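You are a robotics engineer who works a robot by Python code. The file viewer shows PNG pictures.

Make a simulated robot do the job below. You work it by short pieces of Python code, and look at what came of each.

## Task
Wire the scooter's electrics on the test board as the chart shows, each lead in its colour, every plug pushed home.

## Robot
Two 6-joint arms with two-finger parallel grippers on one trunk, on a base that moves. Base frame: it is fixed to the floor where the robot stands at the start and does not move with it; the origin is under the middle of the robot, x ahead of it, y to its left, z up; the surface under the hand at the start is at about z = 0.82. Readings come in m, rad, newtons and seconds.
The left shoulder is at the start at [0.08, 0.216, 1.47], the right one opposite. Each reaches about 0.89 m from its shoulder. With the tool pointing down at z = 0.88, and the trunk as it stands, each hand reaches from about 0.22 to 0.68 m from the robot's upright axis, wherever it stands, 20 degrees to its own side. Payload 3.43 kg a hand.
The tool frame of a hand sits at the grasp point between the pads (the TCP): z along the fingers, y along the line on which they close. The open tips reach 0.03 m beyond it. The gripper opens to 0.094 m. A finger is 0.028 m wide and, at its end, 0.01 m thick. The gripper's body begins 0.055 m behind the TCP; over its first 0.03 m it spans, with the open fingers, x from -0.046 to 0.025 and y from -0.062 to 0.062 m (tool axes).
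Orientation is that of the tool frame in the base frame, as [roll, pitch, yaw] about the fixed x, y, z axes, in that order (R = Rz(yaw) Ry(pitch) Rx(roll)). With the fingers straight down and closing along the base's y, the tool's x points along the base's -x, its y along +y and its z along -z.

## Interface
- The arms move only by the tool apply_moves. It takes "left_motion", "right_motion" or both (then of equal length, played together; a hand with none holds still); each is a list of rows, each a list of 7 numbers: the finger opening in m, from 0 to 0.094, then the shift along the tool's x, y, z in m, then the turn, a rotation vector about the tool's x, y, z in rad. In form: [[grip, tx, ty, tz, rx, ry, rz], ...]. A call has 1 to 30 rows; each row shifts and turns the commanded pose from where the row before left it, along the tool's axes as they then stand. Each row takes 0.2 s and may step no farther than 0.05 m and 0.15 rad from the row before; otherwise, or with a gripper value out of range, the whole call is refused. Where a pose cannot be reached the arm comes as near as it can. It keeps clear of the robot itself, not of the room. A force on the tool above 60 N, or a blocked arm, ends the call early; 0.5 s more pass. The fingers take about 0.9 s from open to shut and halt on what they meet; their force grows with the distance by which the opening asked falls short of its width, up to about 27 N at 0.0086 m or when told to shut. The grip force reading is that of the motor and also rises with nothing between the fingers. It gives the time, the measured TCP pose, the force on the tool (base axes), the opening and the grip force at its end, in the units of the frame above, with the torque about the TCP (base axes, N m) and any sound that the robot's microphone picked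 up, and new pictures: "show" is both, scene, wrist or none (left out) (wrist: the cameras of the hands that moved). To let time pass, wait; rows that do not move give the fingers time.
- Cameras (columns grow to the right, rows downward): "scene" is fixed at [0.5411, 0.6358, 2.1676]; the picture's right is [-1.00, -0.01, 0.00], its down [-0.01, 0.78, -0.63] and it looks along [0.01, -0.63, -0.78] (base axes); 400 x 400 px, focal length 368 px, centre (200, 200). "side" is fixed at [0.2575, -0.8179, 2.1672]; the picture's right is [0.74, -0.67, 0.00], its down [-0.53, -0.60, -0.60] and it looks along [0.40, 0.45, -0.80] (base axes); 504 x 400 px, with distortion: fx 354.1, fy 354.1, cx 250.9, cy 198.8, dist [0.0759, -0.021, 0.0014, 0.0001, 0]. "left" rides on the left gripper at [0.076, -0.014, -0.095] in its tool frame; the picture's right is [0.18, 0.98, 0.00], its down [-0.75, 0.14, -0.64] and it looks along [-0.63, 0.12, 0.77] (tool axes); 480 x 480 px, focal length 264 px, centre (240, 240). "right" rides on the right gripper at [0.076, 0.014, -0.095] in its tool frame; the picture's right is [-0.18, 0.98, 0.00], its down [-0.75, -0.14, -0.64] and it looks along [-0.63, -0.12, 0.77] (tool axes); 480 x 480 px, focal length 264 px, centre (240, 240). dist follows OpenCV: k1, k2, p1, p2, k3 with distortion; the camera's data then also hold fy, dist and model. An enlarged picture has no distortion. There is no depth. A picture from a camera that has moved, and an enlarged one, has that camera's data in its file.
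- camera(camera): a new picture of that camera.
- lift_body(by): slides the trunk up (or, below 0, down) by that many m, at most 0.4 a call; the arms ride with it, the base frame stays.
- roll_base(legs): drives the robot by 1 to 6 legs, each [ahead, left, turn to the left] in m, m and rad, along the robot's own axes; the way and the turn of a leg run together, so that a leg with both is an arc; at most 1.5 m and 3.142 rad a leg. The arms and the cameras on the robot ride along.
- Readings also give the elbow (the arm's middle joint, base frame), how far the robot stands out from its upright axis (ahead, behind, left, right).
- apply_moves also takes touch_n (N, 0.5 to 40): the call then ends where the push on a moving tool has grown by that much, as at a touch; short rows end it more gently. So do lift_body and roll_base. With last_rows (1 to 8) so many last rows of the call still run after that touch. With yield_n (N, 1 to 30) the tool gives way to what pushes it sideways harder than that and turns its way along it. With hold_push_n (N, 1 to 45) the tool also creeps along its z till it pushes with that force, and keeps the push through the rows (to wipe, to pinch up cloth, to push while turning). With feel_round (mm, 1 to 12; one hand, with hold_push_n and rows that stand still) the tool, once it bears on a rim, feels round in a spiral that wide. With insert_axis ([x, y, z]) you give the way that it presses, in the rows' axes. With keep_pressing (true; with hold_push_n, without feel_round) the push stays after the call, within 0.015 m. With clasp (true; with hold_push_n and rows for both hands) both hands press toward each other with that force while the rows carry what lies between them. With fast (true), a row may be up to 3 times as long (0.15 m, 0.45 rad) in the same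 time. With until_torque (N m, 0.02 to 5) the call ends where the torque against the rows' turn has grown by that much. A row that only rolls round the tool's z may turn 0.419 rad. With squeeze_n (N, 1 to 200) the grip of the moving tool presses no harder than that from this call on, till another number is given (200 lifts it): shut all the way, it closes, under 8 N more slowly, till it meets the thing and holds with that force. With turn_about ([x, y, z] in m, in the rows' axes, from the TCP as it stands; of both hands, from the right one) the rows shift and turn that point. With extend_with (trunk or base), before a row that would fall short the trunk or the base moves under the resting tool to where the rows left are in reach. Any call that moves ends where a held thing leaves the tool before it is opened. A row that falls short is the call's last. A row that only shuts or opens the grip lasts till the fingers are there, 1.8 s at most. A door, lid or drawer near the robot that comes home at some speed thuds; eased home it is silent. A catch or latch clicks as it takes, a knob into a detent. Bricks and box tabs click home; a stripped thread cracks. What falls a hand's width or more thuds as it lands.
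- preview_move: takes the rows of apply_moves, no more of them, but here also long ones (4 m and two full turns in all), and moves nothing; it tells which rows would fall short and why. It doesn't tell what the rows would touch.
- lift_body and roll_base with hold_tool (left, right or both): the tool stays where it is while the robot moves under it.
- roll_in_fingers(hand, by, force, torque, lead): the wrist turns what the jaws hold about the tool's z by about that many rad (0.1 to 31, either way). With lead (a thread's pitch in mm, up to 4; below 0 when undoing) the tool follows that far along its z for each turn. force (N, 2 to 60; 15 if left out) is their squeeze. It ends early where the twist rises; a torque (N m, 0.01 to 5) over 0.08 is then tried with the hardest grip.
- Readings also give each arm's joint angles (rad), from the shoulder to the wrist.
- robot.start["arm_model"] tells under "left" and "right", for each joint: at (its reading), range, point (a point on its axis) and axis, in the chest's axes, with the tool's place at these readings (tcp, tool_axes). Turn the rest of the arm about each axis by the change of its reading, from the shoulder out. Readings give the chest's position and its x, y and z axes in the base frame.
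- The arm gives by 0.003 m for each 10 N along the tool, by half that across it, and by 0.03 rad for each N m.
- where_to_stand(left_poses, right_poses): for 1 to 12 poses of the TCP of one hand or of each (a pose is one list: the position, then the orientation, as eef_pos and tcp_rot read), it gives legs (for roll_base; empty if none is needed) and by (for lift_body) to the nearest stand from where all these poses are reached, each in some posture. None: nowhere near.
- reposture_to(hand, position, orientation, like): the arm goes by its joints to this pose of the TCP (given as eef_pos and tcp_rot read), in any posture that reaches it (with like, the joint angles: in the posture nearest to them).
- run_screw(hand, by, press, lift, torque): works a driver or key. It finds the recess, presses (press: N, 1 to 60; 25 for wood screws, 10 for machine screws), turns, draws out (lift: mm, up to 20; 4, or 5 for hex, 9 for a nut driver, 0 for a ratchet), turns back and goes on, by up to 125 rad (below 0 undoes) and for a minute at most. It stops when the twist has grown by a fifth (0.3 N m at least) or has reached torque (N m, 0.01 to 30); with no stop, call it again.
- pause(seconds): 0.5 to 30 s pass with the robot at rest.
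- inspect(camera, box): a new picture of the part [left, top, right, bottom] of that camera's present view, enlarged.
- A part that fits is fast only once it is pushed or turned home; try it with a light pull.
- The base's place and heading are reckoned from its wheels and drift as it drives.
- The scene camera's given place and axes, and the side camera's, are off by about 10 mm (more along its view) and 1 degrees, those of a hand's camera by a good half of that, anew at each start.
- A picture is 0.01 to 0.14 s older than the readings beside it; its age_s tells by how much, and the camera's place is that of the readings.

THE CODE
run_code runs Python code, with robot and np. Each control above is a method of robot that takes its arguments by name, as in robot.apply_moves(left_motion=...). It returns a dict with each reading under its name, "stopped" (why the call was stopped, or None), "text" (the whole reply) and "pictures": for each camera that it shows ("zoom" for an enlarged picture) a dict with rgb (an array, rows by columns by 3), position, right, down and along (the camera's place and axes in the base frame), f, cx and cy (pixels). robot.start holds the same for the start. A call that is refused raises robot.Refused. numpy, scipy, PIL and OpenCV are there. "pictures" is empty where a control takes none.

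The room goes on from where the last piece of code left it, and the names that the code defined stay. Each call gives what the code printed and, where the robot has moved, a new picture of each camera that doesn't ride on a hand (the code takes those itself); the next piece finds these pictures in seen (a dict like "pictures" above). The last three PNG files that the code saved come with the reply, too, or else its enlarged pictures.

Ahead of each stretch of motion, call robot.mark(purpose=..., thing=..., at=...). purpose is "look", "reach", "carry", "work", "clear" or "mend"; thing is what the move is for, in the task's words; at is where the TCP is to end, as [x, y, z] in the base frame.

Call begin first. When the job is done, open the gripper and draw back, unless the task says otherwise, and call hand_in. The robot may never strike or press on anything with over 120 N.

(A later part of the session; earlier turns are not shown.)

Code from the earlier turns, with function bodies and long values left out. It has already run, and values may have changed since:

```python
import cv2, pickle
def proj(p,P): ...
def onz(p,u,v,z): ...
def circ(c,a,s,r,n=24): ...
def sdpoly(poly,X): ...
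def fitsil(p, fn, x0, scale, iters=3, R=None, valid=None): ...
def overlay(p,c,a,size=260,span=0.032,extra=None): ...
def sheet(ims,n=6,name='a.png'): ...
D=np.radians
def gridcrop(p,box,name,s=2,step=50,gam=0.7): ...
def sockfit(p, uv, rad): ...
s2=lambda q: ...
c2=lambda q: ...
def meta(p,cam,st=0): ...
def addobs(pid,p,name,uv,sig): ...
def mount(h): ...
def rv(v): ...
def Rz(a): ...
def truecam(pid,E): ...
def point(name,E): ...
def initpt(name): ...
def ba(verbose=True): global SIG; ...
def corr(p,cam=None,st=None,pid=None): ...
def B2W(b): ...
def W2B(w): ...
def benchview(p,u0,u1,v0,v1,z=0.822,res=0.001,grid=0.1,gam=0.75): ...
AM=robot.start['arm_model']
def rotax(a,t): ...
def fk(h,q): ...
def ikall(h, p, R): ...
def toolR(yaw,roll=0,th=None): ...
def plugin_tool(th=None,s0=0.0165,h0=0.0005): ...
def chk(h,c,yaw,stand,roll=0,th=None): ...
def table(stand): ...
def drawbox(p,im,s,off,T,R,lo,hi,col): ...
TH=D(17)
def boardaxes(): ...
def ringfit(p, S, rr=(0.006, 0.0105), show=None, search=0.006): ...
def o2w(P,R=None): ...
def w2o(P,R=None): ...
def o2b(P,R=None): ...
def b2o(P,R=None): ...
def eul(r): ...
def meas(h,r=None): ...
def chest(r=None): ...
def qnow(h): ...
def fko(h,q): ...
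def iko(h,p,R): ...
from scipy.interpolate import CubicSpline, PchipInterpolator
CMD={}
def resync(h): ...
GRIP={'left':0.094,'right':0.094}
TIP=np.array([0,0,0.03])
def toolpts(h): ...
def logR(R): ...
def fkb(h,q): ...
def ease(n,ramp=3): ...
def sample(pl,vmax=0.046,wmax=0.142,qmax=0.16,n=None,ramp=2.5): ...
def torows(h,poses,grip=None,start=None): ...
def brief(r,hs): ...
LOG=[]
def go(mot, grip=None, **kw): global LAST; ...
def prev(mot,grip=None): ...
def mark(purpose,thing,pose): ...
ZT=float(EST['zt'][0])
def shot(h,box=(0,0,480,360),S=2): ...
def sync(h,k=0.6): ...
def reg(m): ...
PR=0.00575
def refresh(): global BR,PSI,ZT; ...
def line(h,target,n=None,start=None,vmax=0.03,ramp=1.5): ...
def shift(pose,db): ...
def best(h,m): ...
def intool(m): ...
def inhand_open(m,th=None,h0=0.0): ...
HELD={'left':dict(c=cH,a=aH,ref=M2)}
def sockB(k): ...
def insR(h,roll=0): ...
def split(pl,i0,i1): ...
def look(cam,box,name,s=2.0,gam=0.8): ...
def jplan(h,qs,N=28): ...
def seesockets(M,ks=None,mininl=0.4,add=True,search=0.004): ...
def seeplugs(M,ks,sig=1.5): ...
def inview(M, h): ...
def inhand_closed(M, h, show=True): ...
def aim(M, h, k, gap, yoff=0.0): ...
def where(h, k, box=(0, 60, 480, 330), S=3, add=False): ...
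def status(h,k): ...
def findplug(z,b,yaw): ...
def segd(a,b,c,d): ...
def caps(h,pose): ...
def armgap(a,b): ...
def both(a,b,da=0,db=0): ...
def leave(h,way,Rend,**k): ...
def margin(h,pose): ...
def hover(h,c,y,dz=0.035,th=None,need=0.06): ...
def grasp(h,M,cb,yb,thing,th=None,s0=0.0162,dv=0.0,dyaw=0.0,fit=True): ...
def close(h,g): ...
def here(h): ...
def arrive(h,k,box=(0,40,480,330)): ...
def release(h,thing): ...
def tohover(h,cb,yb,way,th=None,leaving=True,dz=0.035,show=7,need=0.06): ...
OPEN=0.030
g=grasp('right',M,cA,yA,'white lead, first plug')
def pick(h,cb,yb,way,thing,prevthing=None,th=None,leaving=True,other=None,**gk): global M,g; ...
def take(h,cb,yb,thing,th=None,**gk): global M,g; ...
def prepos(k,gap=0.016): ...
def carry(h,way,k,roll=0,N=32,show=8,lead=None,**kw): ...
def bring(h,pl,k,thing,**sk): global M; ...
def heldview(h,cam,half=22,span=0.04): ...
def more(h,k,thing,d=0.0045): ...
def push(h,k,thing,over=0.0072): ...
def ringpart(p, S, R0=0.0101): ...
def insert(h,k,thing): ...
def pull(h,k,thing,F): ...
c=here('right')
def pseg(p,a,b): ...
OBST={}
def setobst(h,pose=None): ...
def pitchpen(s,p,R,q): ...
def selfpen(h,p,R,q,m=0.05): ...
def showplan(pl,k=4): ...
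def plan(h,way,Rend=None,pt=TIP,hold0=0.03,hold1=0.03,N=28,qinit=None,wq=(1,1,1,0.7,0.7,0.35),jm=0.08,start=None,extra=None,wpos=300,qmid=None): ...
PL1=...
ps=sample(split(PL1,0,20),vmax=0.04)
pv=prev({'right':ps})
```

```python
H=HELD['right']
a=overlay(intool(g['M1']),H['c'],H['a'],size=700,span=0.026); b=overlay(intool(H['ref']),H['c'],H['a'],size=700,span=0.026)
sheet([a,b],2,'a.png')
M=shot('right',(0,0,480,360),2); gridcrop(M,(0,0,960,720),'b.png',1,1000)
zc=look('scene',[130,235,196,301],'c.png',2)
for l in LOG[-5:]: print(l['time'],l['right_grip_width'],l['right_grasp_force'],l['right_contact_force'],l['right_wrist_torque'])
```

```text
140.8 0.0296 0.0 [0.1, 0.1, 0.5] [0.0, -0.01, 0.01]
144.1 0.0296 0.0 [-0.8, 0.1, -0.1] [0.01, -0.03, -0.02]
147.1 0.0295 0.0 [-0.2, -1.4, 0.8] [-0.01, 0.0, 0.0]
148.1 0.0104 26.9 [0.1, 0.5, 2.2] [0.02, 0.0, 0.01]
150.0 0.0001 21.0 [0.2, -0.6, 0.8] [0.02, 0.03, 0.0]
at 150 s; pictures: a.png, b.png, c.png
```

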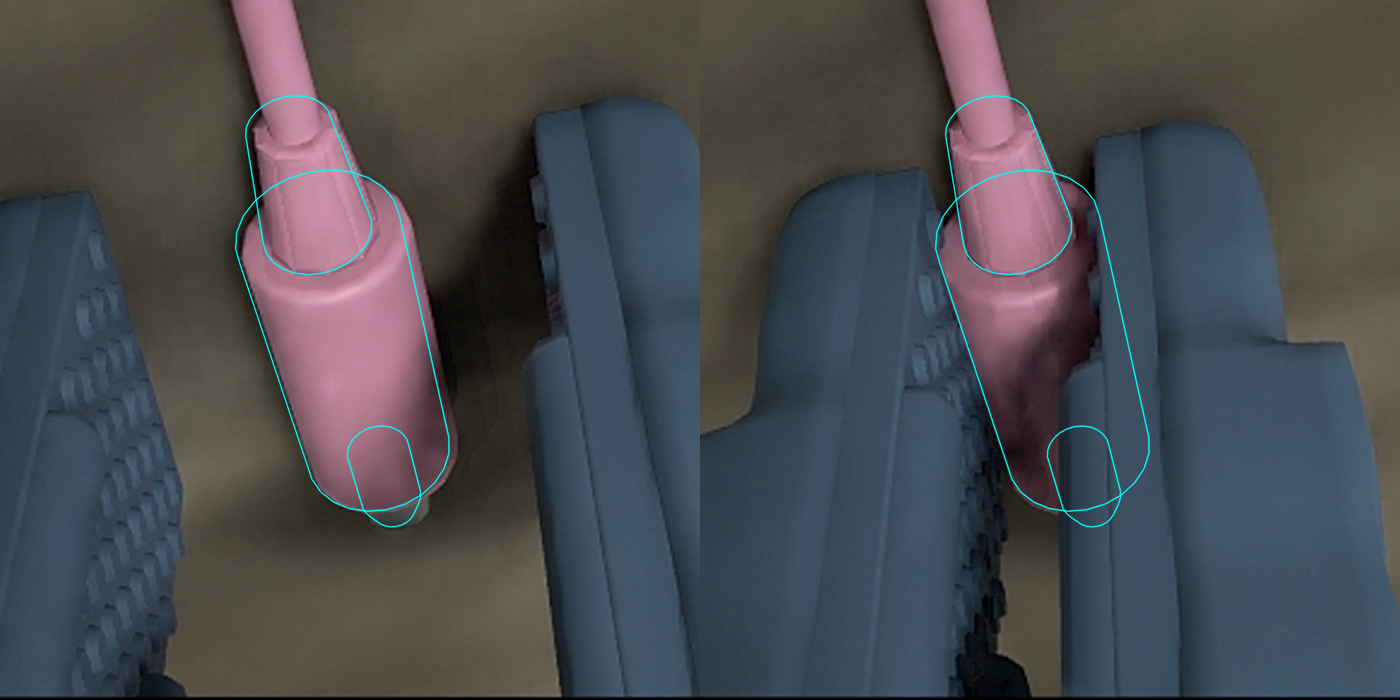

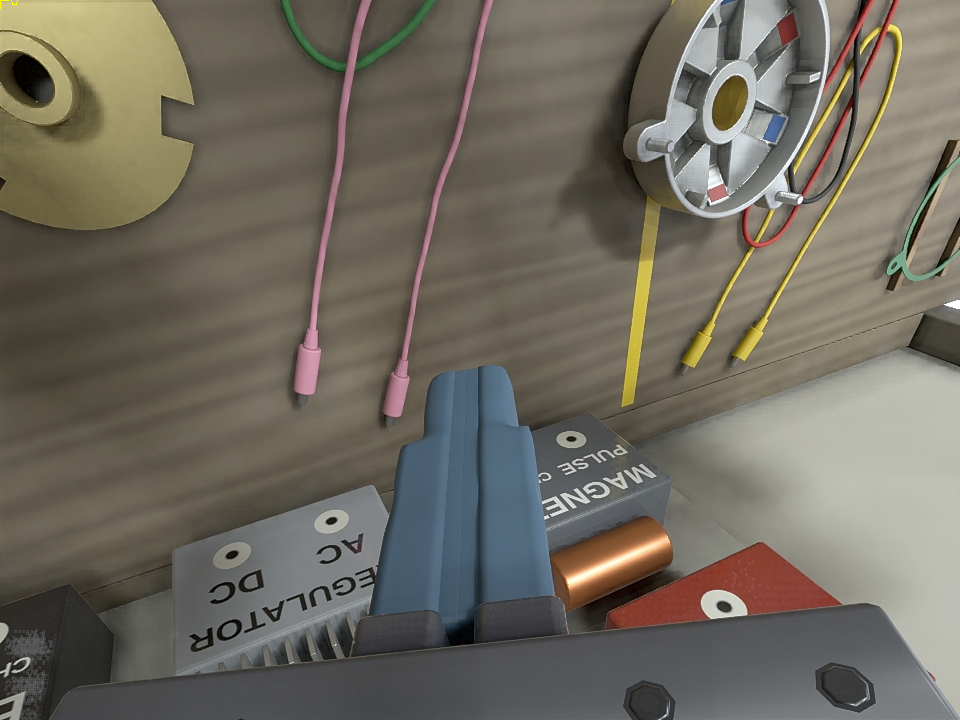

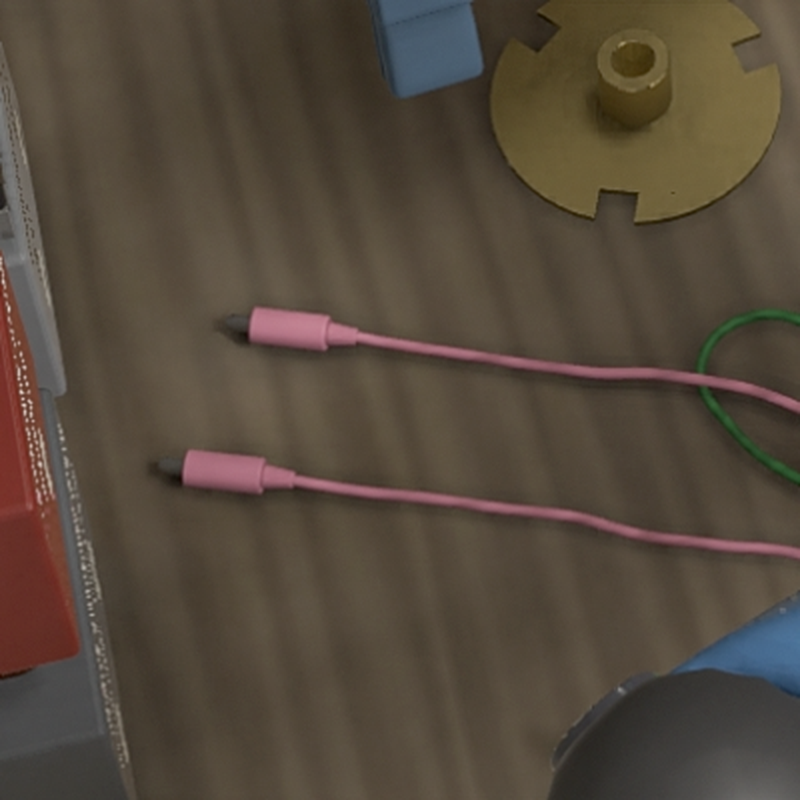

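```python
def inhand_open(m,th=None,h0=0.0):
    c0,a=plugin_tool(th,s0=0.0162,h0=h0); p=intool(m); ey=np.array([0,1.,0])
    C=np.vstack([circ(c0,a,-0.0205,0.0045),circ(c0,a,-0.05,0.008)]); q=proj(p,C); poly=q[cv2.convexHull(q.astype(np.float32),returnPoints=False)[:,0]]
    fn=lambda x:(c0+a*x[0]+ey*x[1],a+ey*x[2]); x=fitsil(p,fn,[0,0,0],[0.001,0.001,0.03],valid=lambda X:sdpoly(poly,X)>0)
    return x,overlay(p,*fn(x),size=500,span=0.025),c0+a*x[0],a
print('old grip, refit',inhand_open(g['M1'],TH,0.0002)[0]*1000)
def close(h,g):
    T=shift(CMD[h],[0,0,-0.0008])
    r=go({h:[T,T]},grip={h:[GRIP[h],0.0]}); sync(h,0.3)
    HELD[h]=dict(c=g['c'],a=g['a']); M2=shot(h,(160,100,320,260),3); x,im=inhand_closed(M2,h); print('after closing',(x*1000).round(2))
    HELD[h]['ref']=M2; HELD[h]['x0']=x; sheet(g['ims']+[overlay(intool(M2),g['c'],g['a'],size=360,span=0.025)],3,'a.png')
b=W2B(onz(zc,290/2,328/2,ZT+PR)); cA,yA,im=findplug(zc,b,D(-21)); print(cA,np.degrees(yA))
TU=D(14.5); TL=D(15)
_mark=mark
def mark(purpose,thing,pose): _mark('mend',thing,pose)
try: pick('right',cA,yA,[[0.65,-0.30,0.92]],'pink lead, first plug',None,th=TU,leaving=False,s0=0.0168)
finally: mark=_mark
```

```text
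old grip, refit [-0.3408  0.3797 -7.7014]
[ 0.6769 -0.3104  0.8253] -22.714912456563642
plan right: len 0.16 err 0.000 jm 0.15 cost 0.2 end q [-0.71  0.4   1.24 -0.22 -1.52  1.08]
8
preview: every row is in reach
 right t=151.9 tip(b)=[ 0.6708 -0.3094  0.8574] off(mm)=[ 0.1 -1.5 -0.6] rot(mrad)=[-2.  4.  3.] F(b)=[ 0.1 -0.2 -0.4] grip 0.0299/0.1N
   ["right joints allow a turn about the tool's z of: [1.92, -4.014]"]
   mag_charge [-0.   -1.43  0.92] r 10.06 seen 1.00
   reg_dc [-0.   -0.59  0.71] r 10.05 seen 0.70
plug [ 0.6768 -0.3112  0.8253] -22.2 moved [-0.1 -0.8  0.1] 0.5
margin 0.605
 right t=154.7 tip(b)=[ 0.6737 -0.308   0.8226] off(mm)=[-0.   2.1  3.6] rot(mrad)=[-0.  3. -4.] F(b)=[-0.5  0.   0.7] grip 0.0301/0.0N
   ["right joints allow a turn about the tool's z of: [1.92, -4.014]", "stopped in row 12 (right hand): the force on the tool changed by as much as was asked; the commanded pose now lies on the row's line, as far along as the tool got"]
corner above bench (mm) -0.57
seat [ 2.46 -0.49 -0.16]
at 155 s; pictures: scene, side, b.png, a.png
```

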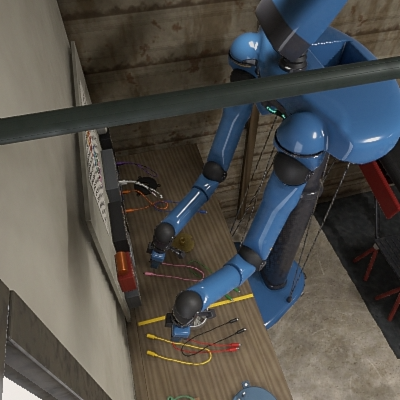

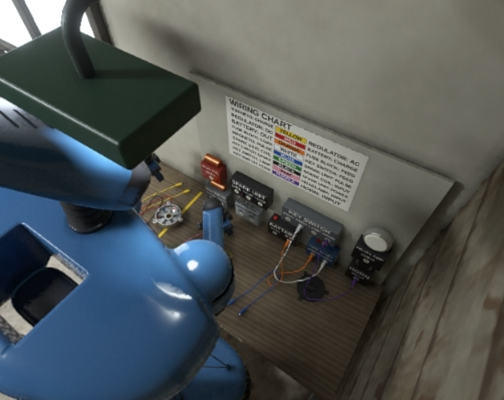

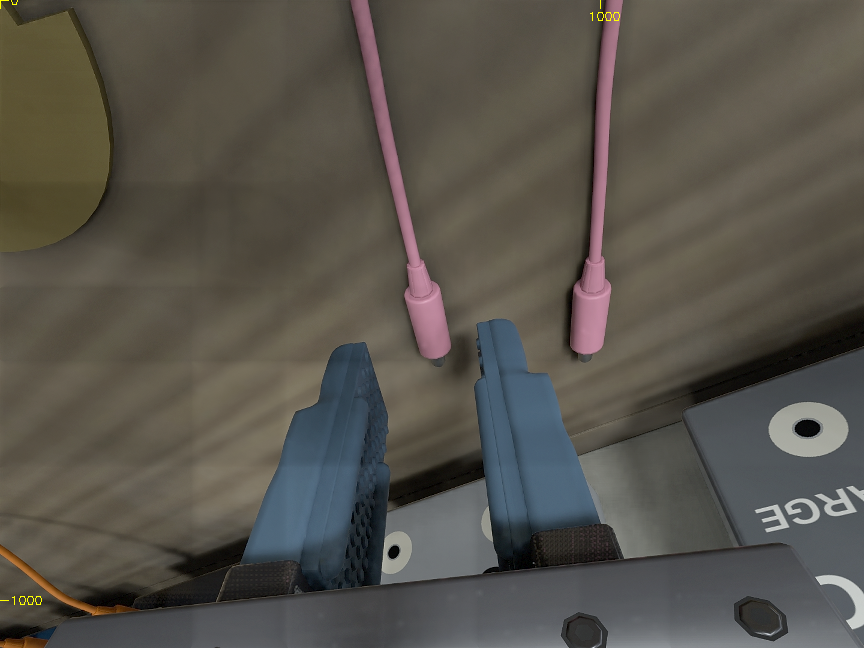

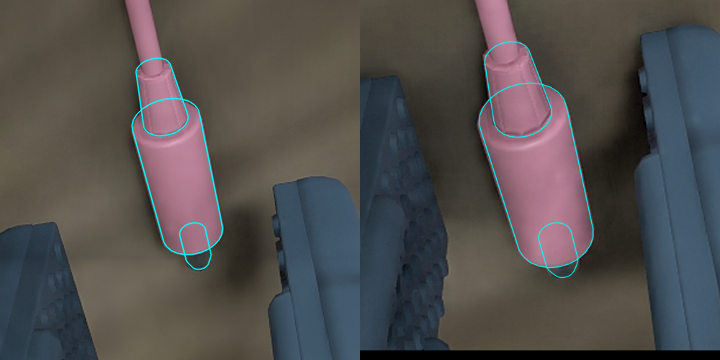

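```python
def close(h,g,want=0.0005):
    R=o2b(*CMD[h])[1]; e=g['x'][0]-want; th=np.arctan2(g['a'][2],-g['a'][0])
    T=shift(CMD[h],R@g['a']*(e if abs(e)>0.0006 else 0)+[0,0,-0.0007])
    r=go({h:[T]}); M1=shot(h,(160,100,320,260),3); x,im1,cH,aH=inhand_open(M1,th,h0=0.0); print('seat',(x*[1000,1000,57.3]).round(2))
    g.update(c=cH,a=aH,M1=M1,x=x); g['ims'][1]=cv2.resize(im1,(360,360))
    r=go({h:[T]},grip={h:0.0}); sync(h,0.3)
    HELD[h]=dict(c=g['c'],a=g['a']); M2=shot(h,(160,100,320,260),3); HELD[h]['ref']=M2
    sheet(g['ims']+[overlay(intool(M2),g['c'],g['a'],size=360,span=0.025)],3,'a.png')
def take(h,cb,yb,thing,th=None,**gk):
    global M,g
    M=shot(h,(0,0,480,360),3); gridcrop(M,(0,0,1440,1080),'b.png',0.6,1000)
    out,ims=seesockets(M)
    if out: reg(M); ba(False); refresh()
    g=grasp(h,M,cb,yb,thing,th=th,**gk)
    if abs(g['x'][0])<0.004: close(h,g); return True
    sheet(g['ims'],2,'a.png'); return False
_mark('mend','pink lead, first plug',CMD['right']); close('right',g)
c=here('right'); setobst('right')
PL1=carry('right',[c+[-0.004,0.001,0.04],[0.61,-0.285,1.03],[0.555,-0.265,1.22],[0.545,-0.27,1.32],[0.53,-0.36,1.36],[0.51,-0.52,1.355],[0.495,-0.63,1.335],[0.495,-0.66,1.28],[0.58,-0.668,1.15],[0.65,-0.664,1.055]],'key_lamp',N=48,show=6,wpos=100,hold0=0.02,
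  qmid=[(0.4,[-0.28,0.43,2.19,1.47,-1.7,0]),(0.7,[0.76,0.23,2.25,2.2,-1.78,-0.5])])
```

```text
right t=155.2 tip(b)=[ 0.6751 -0.3084  0.8248] off(mm)=[-0.4  0.3  2.9] rot(mrad)=[1. 2. 0.] F(b)=[-2.5  0.4  1.9] grip 0.0301/0.1N
   ["right joints allow a turn about the tool's z of: [1.92, -4.014]"]
seat [ 0.63 -0.94 -0.17]
 right t=156.2 tip(b)=[ 0.6742 -0.3109  0.8238] off(mm)=[-1.5 -2.1  1.8] rot(mrad)=[-1. -8. -1.] F(b)=[-0.8  0.3  1.3] grip 0.0104/26.8N
   ["right joints allow a turn about the tool's z of: [1.92, -4.014]"]
plan right: len 1.33 err 0.003 jm 0.06 cost 16.9 end q [ 0.12  0.33  1.86  0.04 -1.94 -0.12]
   0 tip [ 0.675 -0.309  0.823] z [ 0.23 -0.1  -0.97] x [-0.9   0.37 -0.25] q [-0.7   0.43  1.09 -0.22 -1.4   1.1 ] wr [ 0.62 -0.29  1.05]
   6 tip [ 0.627 -0.292  0.98 ] z [-0.02  0.36 -0.93] x [-1.   -0.01  0.02] q [-0.53  0.34  1.69  0.35 -1.85  0.63] wr [ 0.63 -0.38  1.2 ]
  12 tip [ 0.571 -0.271  1.134] z [-0.13  0.75 -0.64] x [-0.83 -0.44 -0.34] q [-0.41  0.32  2.04  0.92 -1.92  0.28] wr [ 0.6  -0.45  1.29]
  18 tip [ 0.545 -0.267  1.296] z [-0.2   0.95 -0.23] x [-0.47 -0.3  -0.83] q [-0.32  0.4   2.18  1.37 -1.72 -0.01] wr [ 0.59 -0.49  1.35]
  24 tip [ 0.524 -0.4    1.356] z [-0.21  0.98  0.02] x [-0.18 -0.02 -0.98] q [ 0.06  0.34  2.3   1.85 -1.69 -0.3 ] wr [ 0.57 -0.63  1.35]
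  30 tip [ 0.503 -0.564  1.348] z [0.05 0.98 0.17] x [ 0.05  0.17 -0.98] q [ 0.62  0.2   2.32  2.16 -1.75 -0.55] wr [ 0.49 -0.79  1.31]
  36 tip [ 0.506 -0.662  1.244] z [0.48 0.87 0.08] x [-0.05  0.13 -0.99] q [ 1.01  0.01  2.23  1.99 -1.92 -0.7 ] wr [ 0.39 -0.87  1.22]
  42 tip [ 0.602 -0.667  1.111] z [ 0.56  0.66 -0.49] x [-0.59 -0.09 -0.8 ] q [ 0.73  0.04  2.2   1.18 -1.92 -0.58] wr [ 0.47 -0.82  1.23]
  48 tip [ 0.72  -0.661  1.016] z [ 0.25 -0.   -0.97] x [-0.97 -0.   -0.25] q [ 0.12  0.33  1.86  0.04 -1.94 -0.12] wr [ 0.66 -0.66  1.24]
at 156 s; pictures: scene, side, a.png
```

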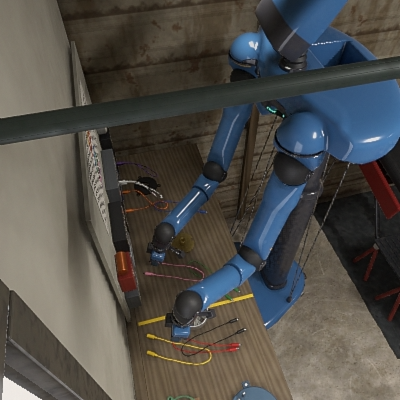

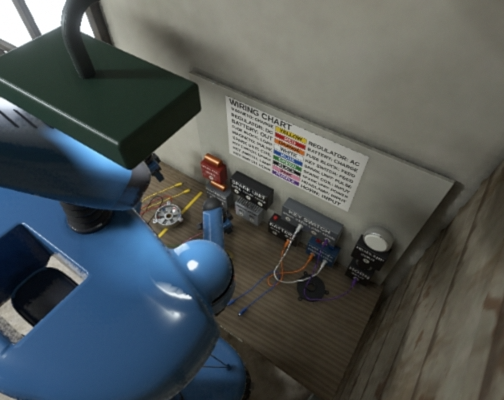

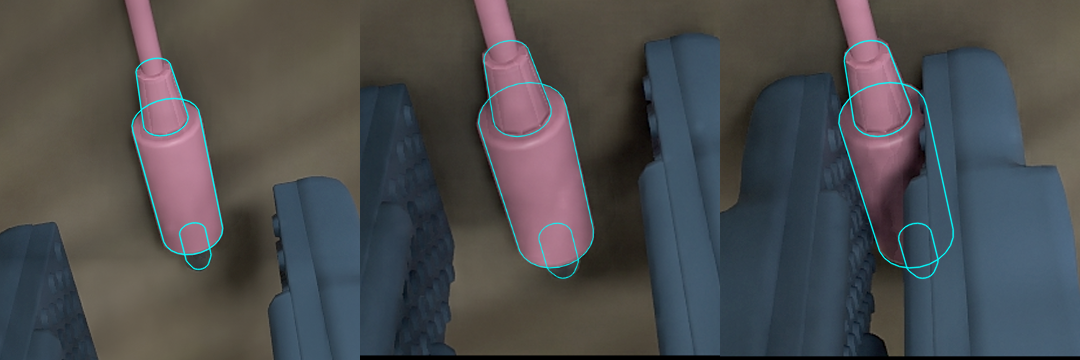

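```python
ps=sample(split(PL1,0,20),vmax=0.037,ramp=3.5); print(len(ps)); pv=prev({'right':ps})
if 'every row' in pv['text']:
    mark('carry','pink lead, first plug',ps[-1]); r=go({'right':ps}); sync('right',0.4)
    M=shot('right',(160,100,320,260),3); H=HELD['right']
    sheet([overlay(intool(M),H['c'],H['a'],size=500,span=0.025),overlay(intool(H['ref']),H['c'],H['a'],size=500,span=0.025)],2,'c.png')
    zc=look('scene',[120,170,270,320],'a.png',2.5); zs=look('side',[130,130,290,280],'b.png',2)
```

```text
20
preview: every row is in reach
 right t=160.7 tip(b)=[ 0.537  -0.2958  1.338 ] off(mm)=[-0.6 -2.4 -0.6] rot(mrad)=[1. 0. 3.] F(b)=[ 0.  -1.  -1.1] grip 0.0105/26.9N
   ["right joints allow a turn about the tool's z of: [2.967, -2.793]"]
at 164 s; pictures: scene, side, c.png, a.png, b.png
```

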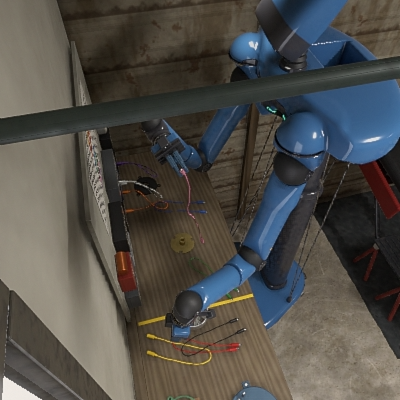

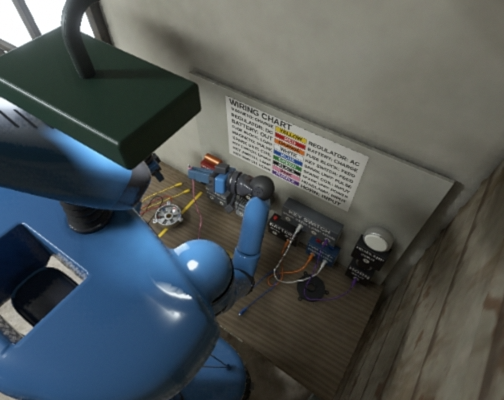

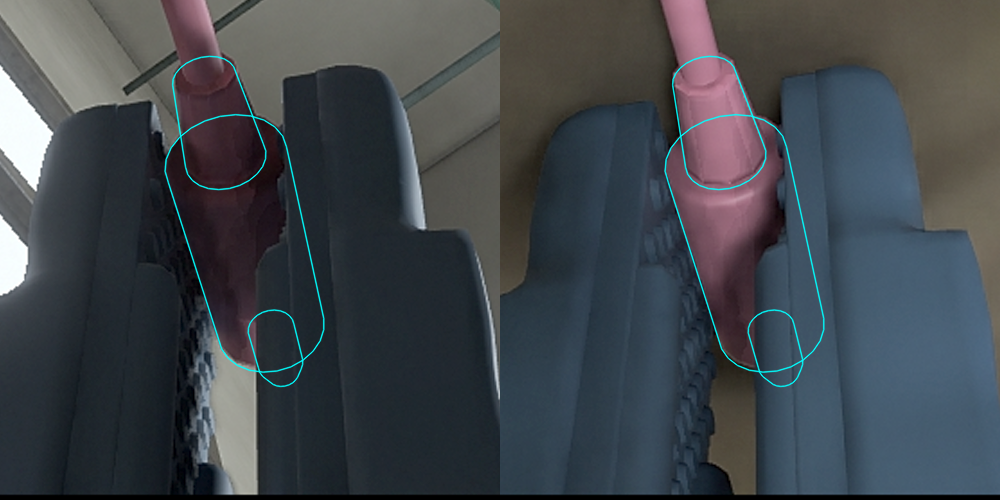

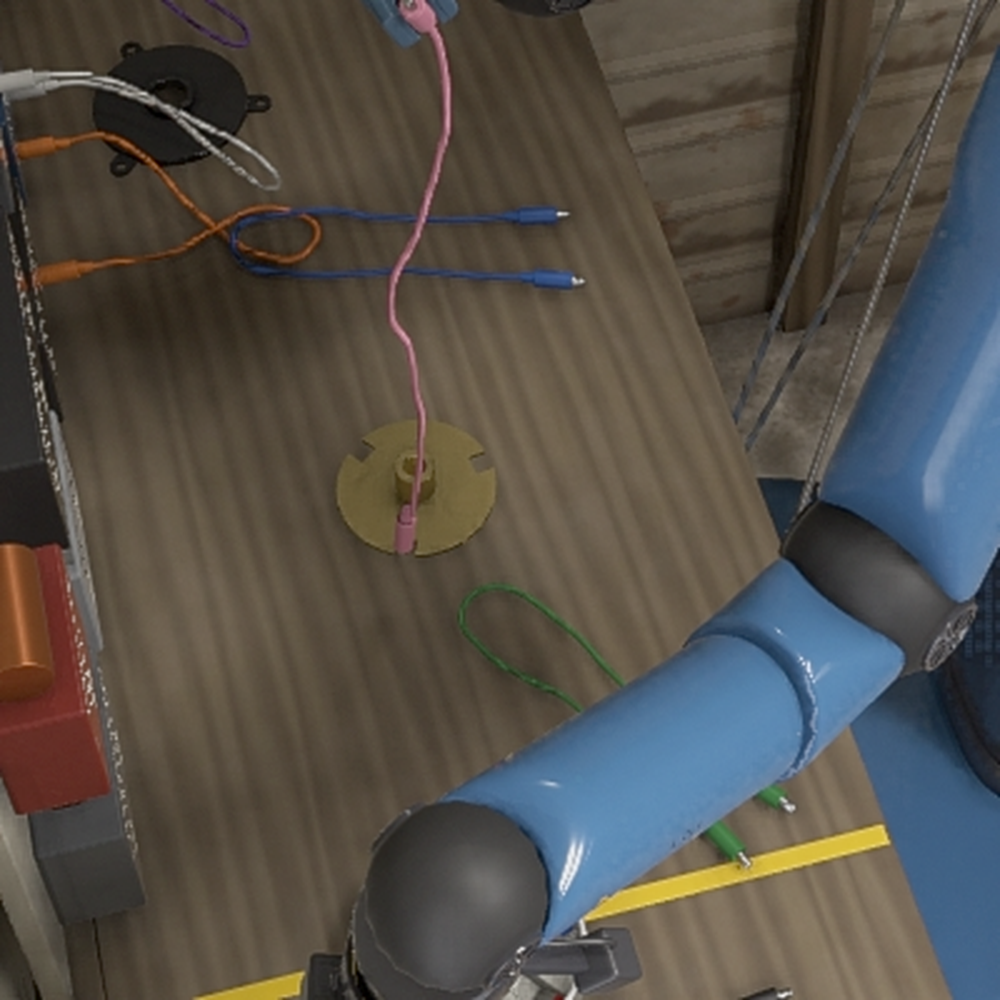

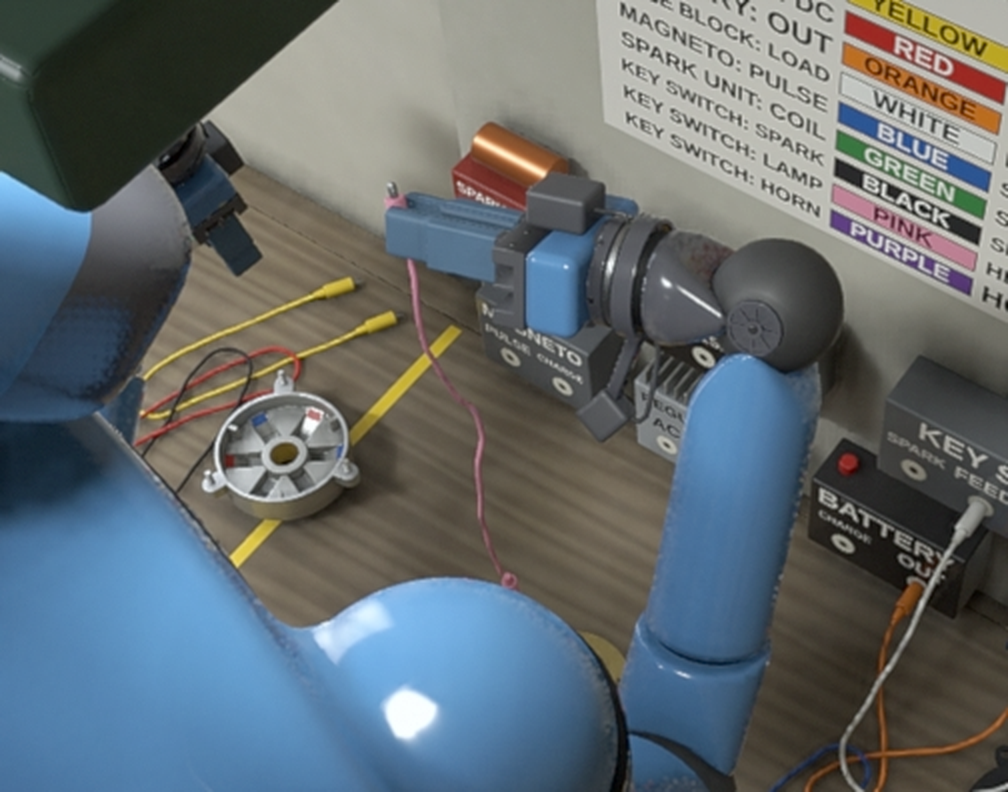

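```python
PL2=carry('right',[[0.525,-0.40,1.355],[0.51,-0.53,1.355],[0.495,-0.645,1.335],[0.495,-0.675,1.28],[0.58,-0.675,1.15],[0.65,-0.664,1.055]],'key_lamp',N=36,show=6,wpos=100,hold0=0,
  qmid=[(0.45,[0.76,0.23,2.25,2.2,-1.78,-0.5])])
bring('right',PL2,'key_lamp','pink lead, first plug',vmax=0.034,ramp=3.5)
zc=look('scene',[115,135,215,235],'b.png',2.2)
```

```text
plan right: len 0.79 err 0.001 jm 0.06 cost 5.7 end q [ 0.12  0.33  1.86  0.04 -1.94 -0.12]
   0 tip [ 0.537 -0.294  1.338] z [-0.23  0.97 -0.1 ] x [-0.36 -0.18 -0.92] q [-0.24  0.41  2.22  1.54 -1.67 -0.11] wr [ 0.59 -0.52  1.36]
   6 tip [ 0.521 -0.423  1.351] z [-0.18  0.98  0.02] x [-0.16 -0.01 -0.99] q [ 0.14  0.32  2.32  1.88 -1.72 -0.31] wr [ 0.56 -0.65  1.35]
  12 tip [ 0.507 -0.553  1.35 ] z [0.06 0.99 0.13] x [ 0.03  0.13 -0.99] q [ 0.6   0.22  2.35  2.12 -1.75 -0.51] wr [ 0.49 -0.79  1.32]
  18 tip [ 0.496 -0.666  1.302] z [0.43 0.89 0.16] x [ 0.09  0.14 -0.99] q [ 1.02  0.09  2.28  2.12 -1.84 -0.66] wr [ 0.39 -0.87  1.26]
  24 tip [ 0.546 -0.674  1.188] z [ 0.61  0.77 -0.17] x [-0.3   0.03 -0.95] q [ 0.96 -0.    2.25  1.64 -1.92 -0.65] wr [ 0.4  -0.86  1.23]
  30 tip [ 0.622 -0.668  1.083] z [ 0.53  0.54 -0.66] x [-0.73 -0.11 -0.67] q [ 0.61  0.07  2.2   0.92 -1.92 -0.47] wr [ 0.5  -0.79  1.24]
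  36 tip [ 0.72  -0.661  1.016] z [ 0.25 -0.   -0.97] x [-0.97 -0.   -0.25] q [ 0.12  0.33  1.86  0.04 -1.94 -0.12] wr [ 0.66 -0.66  1.24]
28
preview: every row is in reach
 right t=174.0 tip(b)=[ 0.72   -0.6622  1.0162] off(mm)=[-0.2 -0.9  0.2] rot(mrad)=[-3. -7.  5.] F(b)=[-1.   0.5 -0.3] grip 0.0104/26.6N
   ["right joints allow a turn about the tool's z of: [3.142, -2.793]"]
   bat_charge [ 0.   -0.78  0.39] r 10.16 seen 0.98
   bat_out [ 0.   -0.76  0.47] r 10.10 seen 0.69
   key_spark [-0.   -0.77  0.31] r 10.12 seen 1.00
   key_feed [ 0.   -0.75  0.46] r 10.08 seen 0.72
   key_horn [-0.   -0.69  0.45] r 10.07 seen 0.77
   fuse_feed [-0.   -0.77  0.58] r 10.07 seen 0.63
   fuse_load [ 0.   -0.69  0.65] r 10.12 seen 0.72
   horn_in [ 0.   -0.65  0.84] r 10.09 seen 0.79
slip [-1.34  0.02] shoulder-socket [-17.12  -1.08  -0.33] axis [1.    0.006 0.007] sig [0.3  0.31 0.28]
at 174 s; pictures: scene, side, a.png, b.png
```

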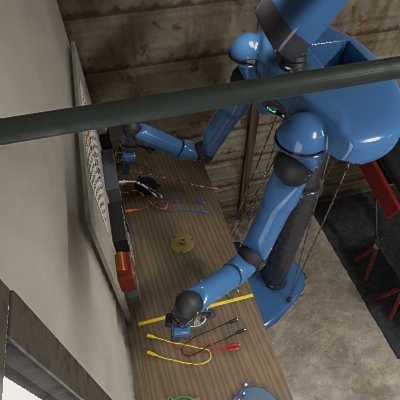

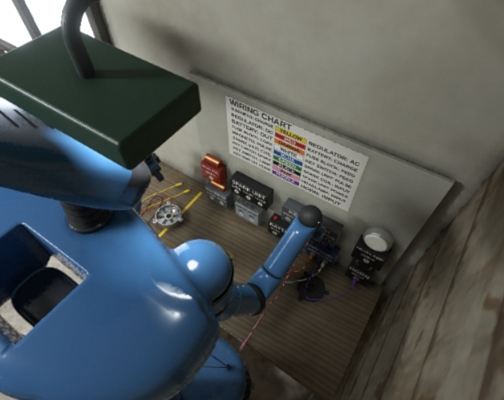

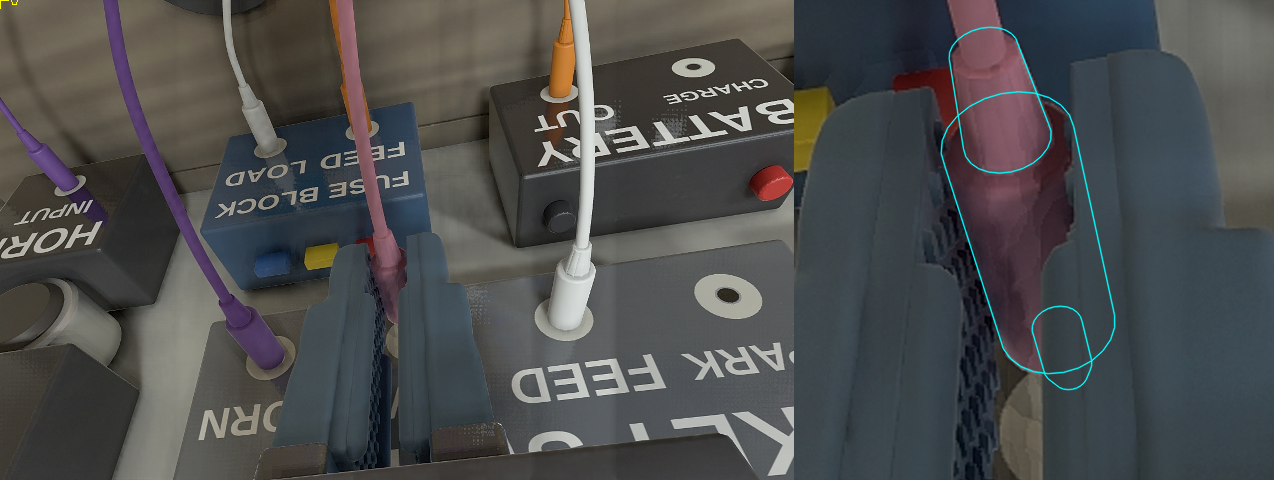

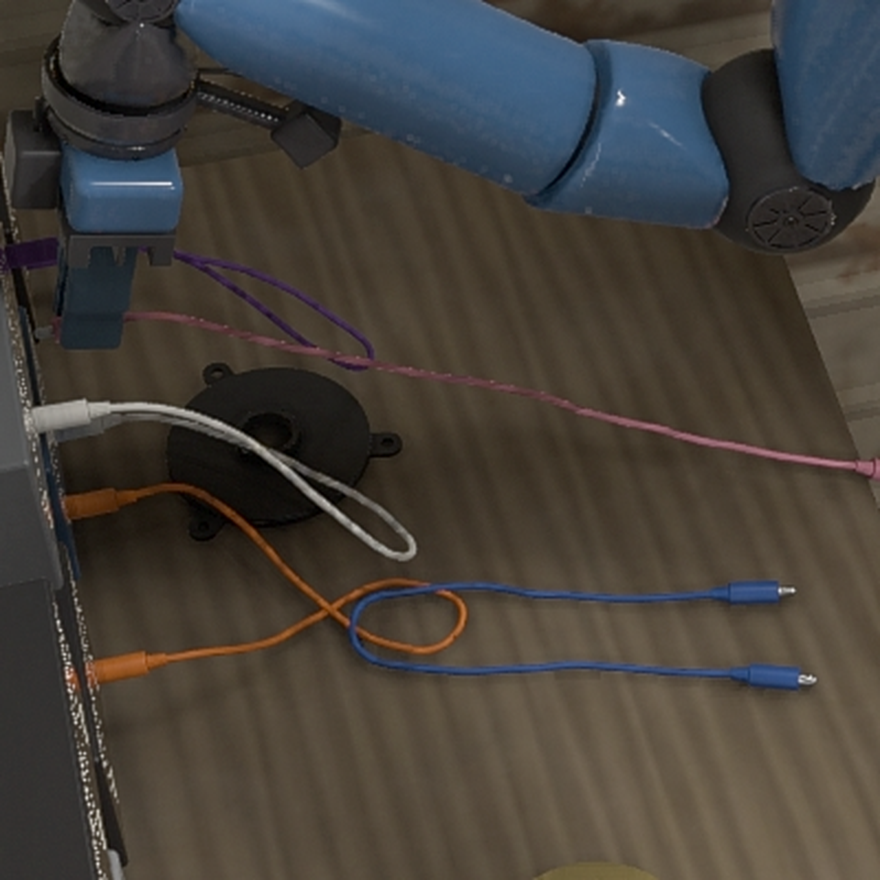

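```python
HELD['right']['dx']=-0.0005
insert('right','key_lamp','pink lead, first plug into KEY SWITCH: LAMP')
zc=look('scene',[175,155,241,221],'a.png',2,0.65); zs=look('side',[205,310,289,376],'b.png',2,0.65)
```

```text
right t=176.7 tip(b)=[ 0.7374 -0.6612  1.0173] off(mm)=[-5.2 -0.6  0.9] rot(mrad)=[-0.  9. -1.] F(b)=[-12.5  -0.7   0.4] grip 0.0104/26.8N
   ["right joints allow a turn about the tool's z of: [2.967, -2.793]", 'heard: snap']
   key_spark [-0.    0.2   0.17] r 10.10 seen 1.00
slip [-1.17  0.14] shoulder-socket (mm) [-0.31  0.15  0.5 ]
 right t=177.8 tip(b)=[ 0.7374 -0.6612  1.017 ] off(mm)=[ 2.9 -0.5  0.4] rot(mrad)=[ 1. -5.  1.] F(b)=[ 4.1 -1.  -0.9] grip 0.0104/27.8N
   ["right joints allow a turn about the tool's z of: [2.967, -2.793]"]
   key_spark [-0.    0.32  0.29] r 10.13 seen 1.00
slip [-1.09  0.1 ] shoulder-socket (mm) [-0.4  -0.1   0.43]
HOLDS
at 178 s; pictures: scene, side, c.png, a.png, b.png
```

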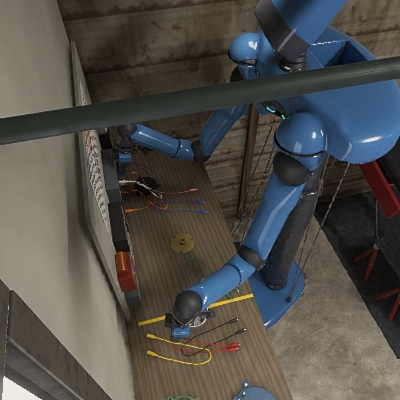

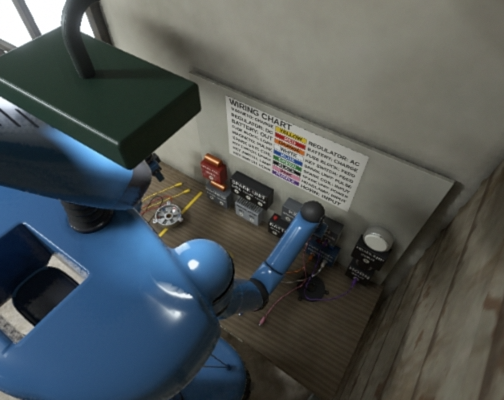

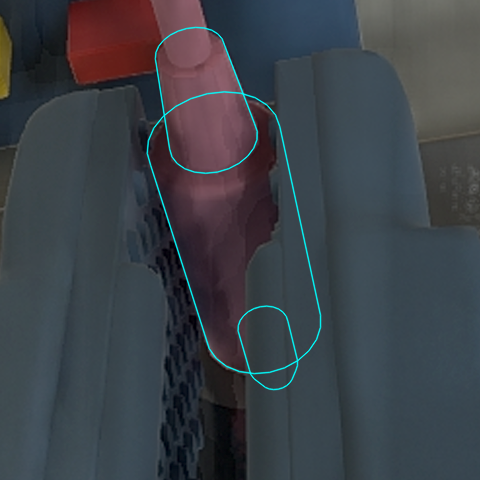

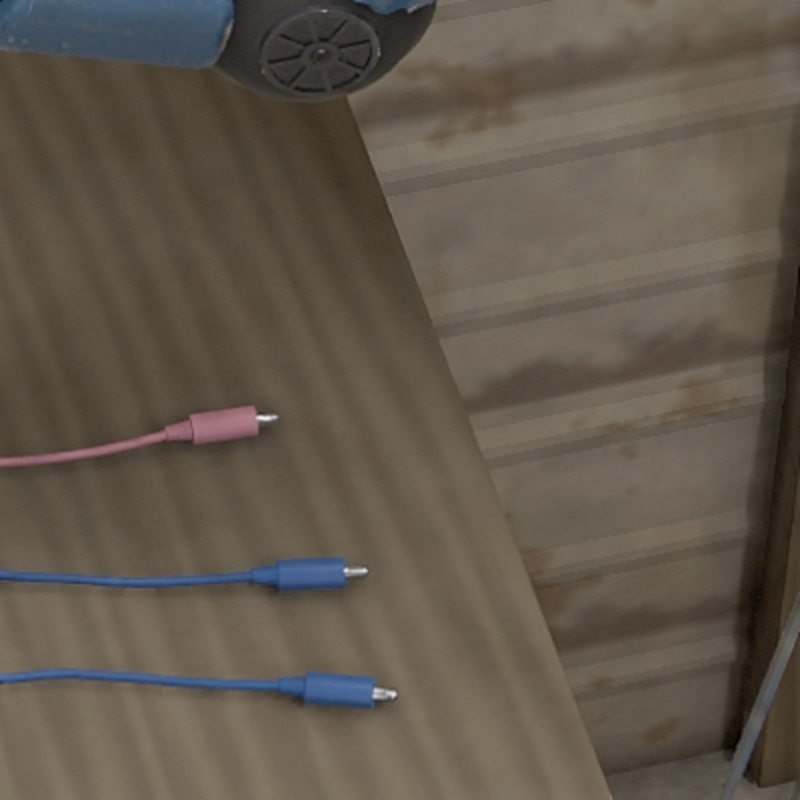

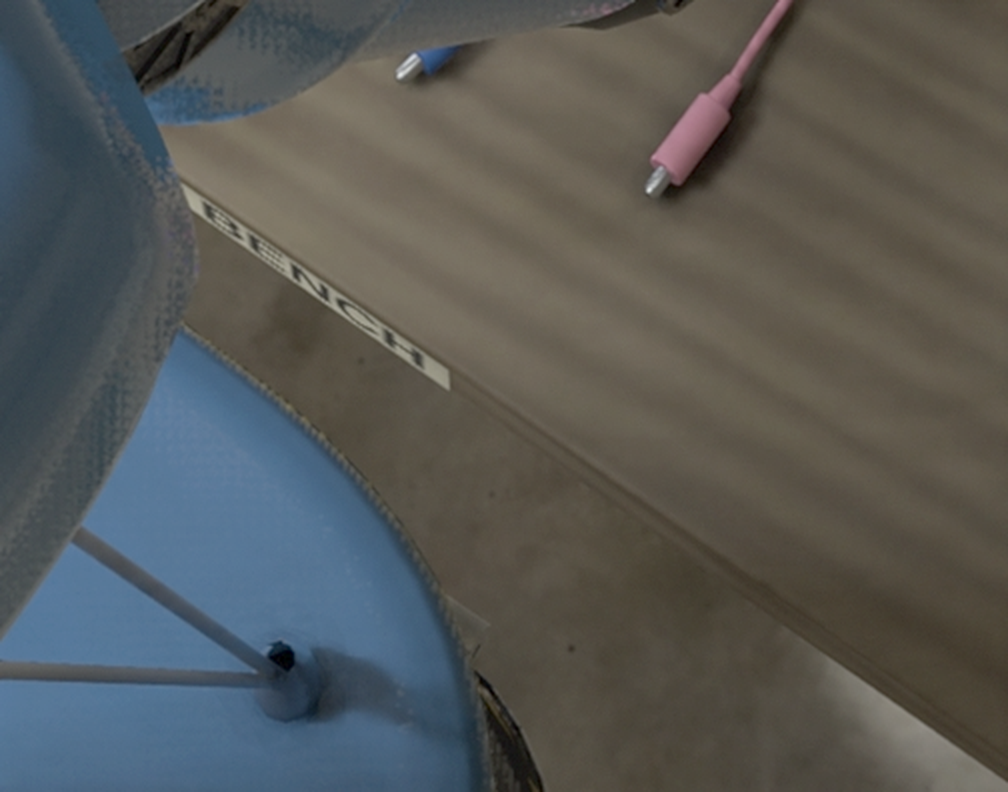

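```python
zc=look('scene',[165,155,231,221],'a.png',2,0.65)
b=W2B(onz(corr(dict(robot.inspect(camera='scene',box=[175,155,241,221])['pictures']['zoom'],cam='scene')),224/2,425/2,ZT+PR))
cB,yB,im=findplug(zc,b,D(175)); cB2,yB2,im2=findplug(zs,cB,yB); print(cB,np.degrees(yB),cB2,np.degrees(yB2)); sheet([im,im2],2,'b.png')
ct=plugin_tool(TU,0.0168,0)[0]
for dy in(-20,-15,-10,-5,0,5,10,15):
    R=toolR(yB+D(dy),0,TU); q=iko('right',*b2o(cB-R@ct,R))[0]; print(dy,q.round(2),round(margin('right',b2o(cB-R@ct,R)),2))
```

```text
[ 0.4252 -0.6472  0.8253] 176.63252246018888 [ 0.4258 -0.6477  0.8253] 175.96562705305524
-20 [ 0.27 -0.27  1.93  0.03 -1.91 -3.02] -0.02
-15 [ 0.25 -0.27  1.93  0.01 -1.91 -3.09] -0.09
-10 [ 0.23 -0.27  1.93 -0.   -1.91  3.12] -0.12
-5 [ 0.21 -0.27  1.93 -0.02 -1.91  3.05] -0.05
0 [ 0.19 -0.27  1.93 -0.04 -1.9   2.98] 0.02
5 [ 0.17 -0.28  1.93 -0.06 -1.9   2.91] 0.09
10 [ 0.15 -0.28  1.93 -0.07 -1.9   2.84] 0.11
15 [ 0.12 -0.29  1.94 -0.09 -1.89  2.77] 0.12
at 178 s; pictures: a.png, b.png
```

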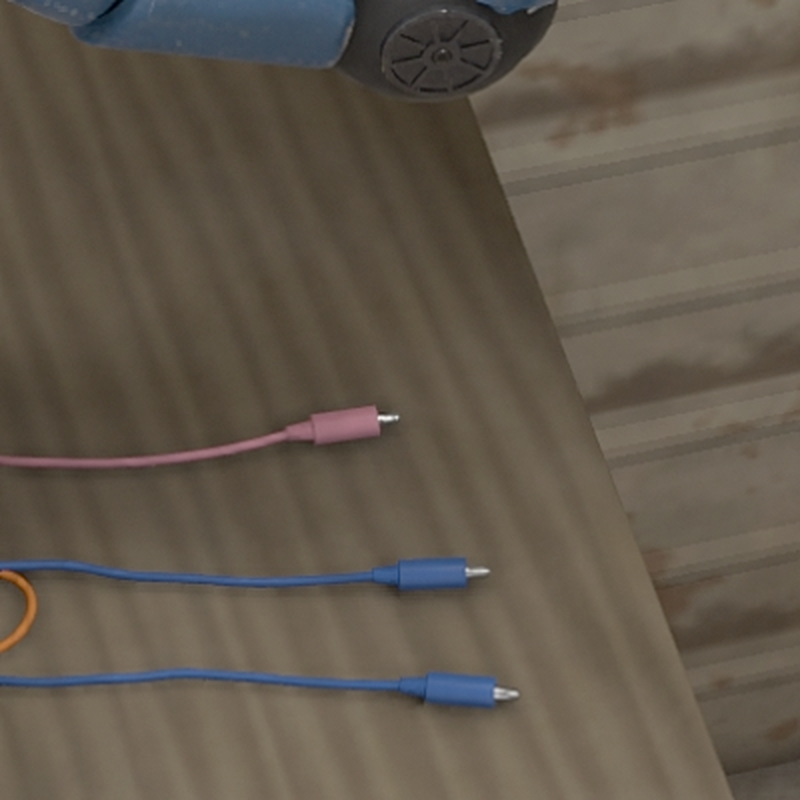

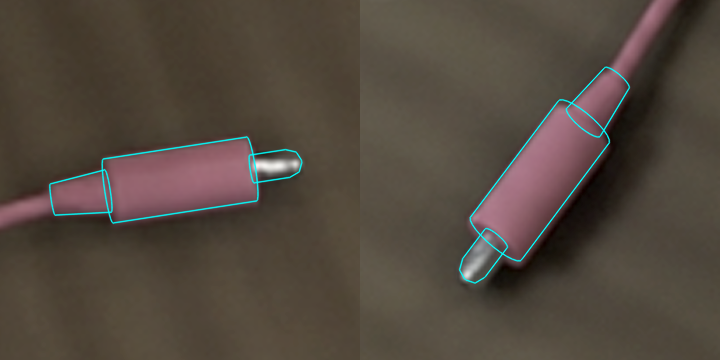

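```python
def pick(h,cb,yb,way,thing,prevthing=None,th=None,leaving=True,dyaw=0.0,**gk):
    global M,g
    ps=tohover(h,cb,yb+dyaw,way,th=th,leaving=leaving,show=0); print(len(ps)); pv=prev({h:ps})
    assert 'every row' in pv['text'] and len(ps)<=30
    if prevthing: release(h,prevthing)
    mark('reach',thing,ps[-1]); r=go({h:ps},grip={h:OPEN}); sync(h); assert not r['stopped']
    return take(h,cb,yb,thing,th=th,dyaw=dyaw,**gk)
pick('right',cB,yB,[[0.62,-0.66,1.05],[0.50,-0.655,0.97]],'pink lead, second plug','pink lead, first plug',th=TU,dyaw=D(6),s0=0.0167)
```

```text
plan right: len 0.43 err 0.000 jm 0.05 cost 1.6 end q [ 0.17 -0.31  2.08 -0.05 -1.95  2.89]
26
preview: every row is in reach
 right t=179.0 tip(b)=[ 0.7373 -0.6594  1.0172] off(mm)=[2.8 1.3 0.6] rot(mrad)=[ 1. -5.  1.] F(b)=[ 0.1 -0.3 -0.7] grip 0.0304/0.0N
   ["right joints allow a turn about the tool's z of: [2.967, -2.793]"]
 right t=184.7 tip(b)=[ 0.4314 -0.6462  0.8573] off(mm)=[-0.6  0.6 -1. ] rot(mrad)=[ 2. -1. -6.] F(b)=[ 0.4  1.4 -0.4] grip 0.0304/0.0N
   ["right joints allow a turn about the tool's z of: [0.0, -5.76]"]
plug [ 0.4261 -0.6489  0.8253] 175.9 moved [ 0.9 -1.7  0. ] -0.7
margin 0.09
 right t=187.8 tip(b)=[ 0.43   -0.6476  0.8232] off(mm)=[0.7 1.1 4.2] rot(mrad)=[ 4. -2.  2.] F(b)=[-0.1  1.8  1.5] grip 0.0304/0.4N
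   ["right joints allow a turn about the tool's z of: [0.0, -5.76]", "stopped in row 13 (right hand): the force on the tool changed by as much as was asked; the commanded pose now lies on the row's line, as far along as the tool got"]
corner above bench (mm) 0.19
seat [ 2.96 -0.01 -6.21]
 right t=188.4 tip(b)=[ 0.4279 -0.6477  0.824 ] off(mm)=[0.4 0.  1.5] rot(mrad)=[ 0. -2. -0.] F(b)=[ 0.7 -0.5  1.4] grip 0.0304/0.0N
   ["right joints allow a turn about the tool's z of: [0.0, -5.76]"]
seat [ 0.95 -0.32 -6.25]
 right t=189.3 tip(b)=[ 0.4271 -0.6476  0.8235] off(mm)=[-0.4  0.1  1. ] rot(mrad)=[0. 0. 0.] F(b)=[-0.3 -0.4  0.6] grip 0.0106/26.8N
   ["right joints allow a turn about the tool's z of: [0.0, -5.76]"]
at 189 s; pictures: scene, side, b.png, a.png
```

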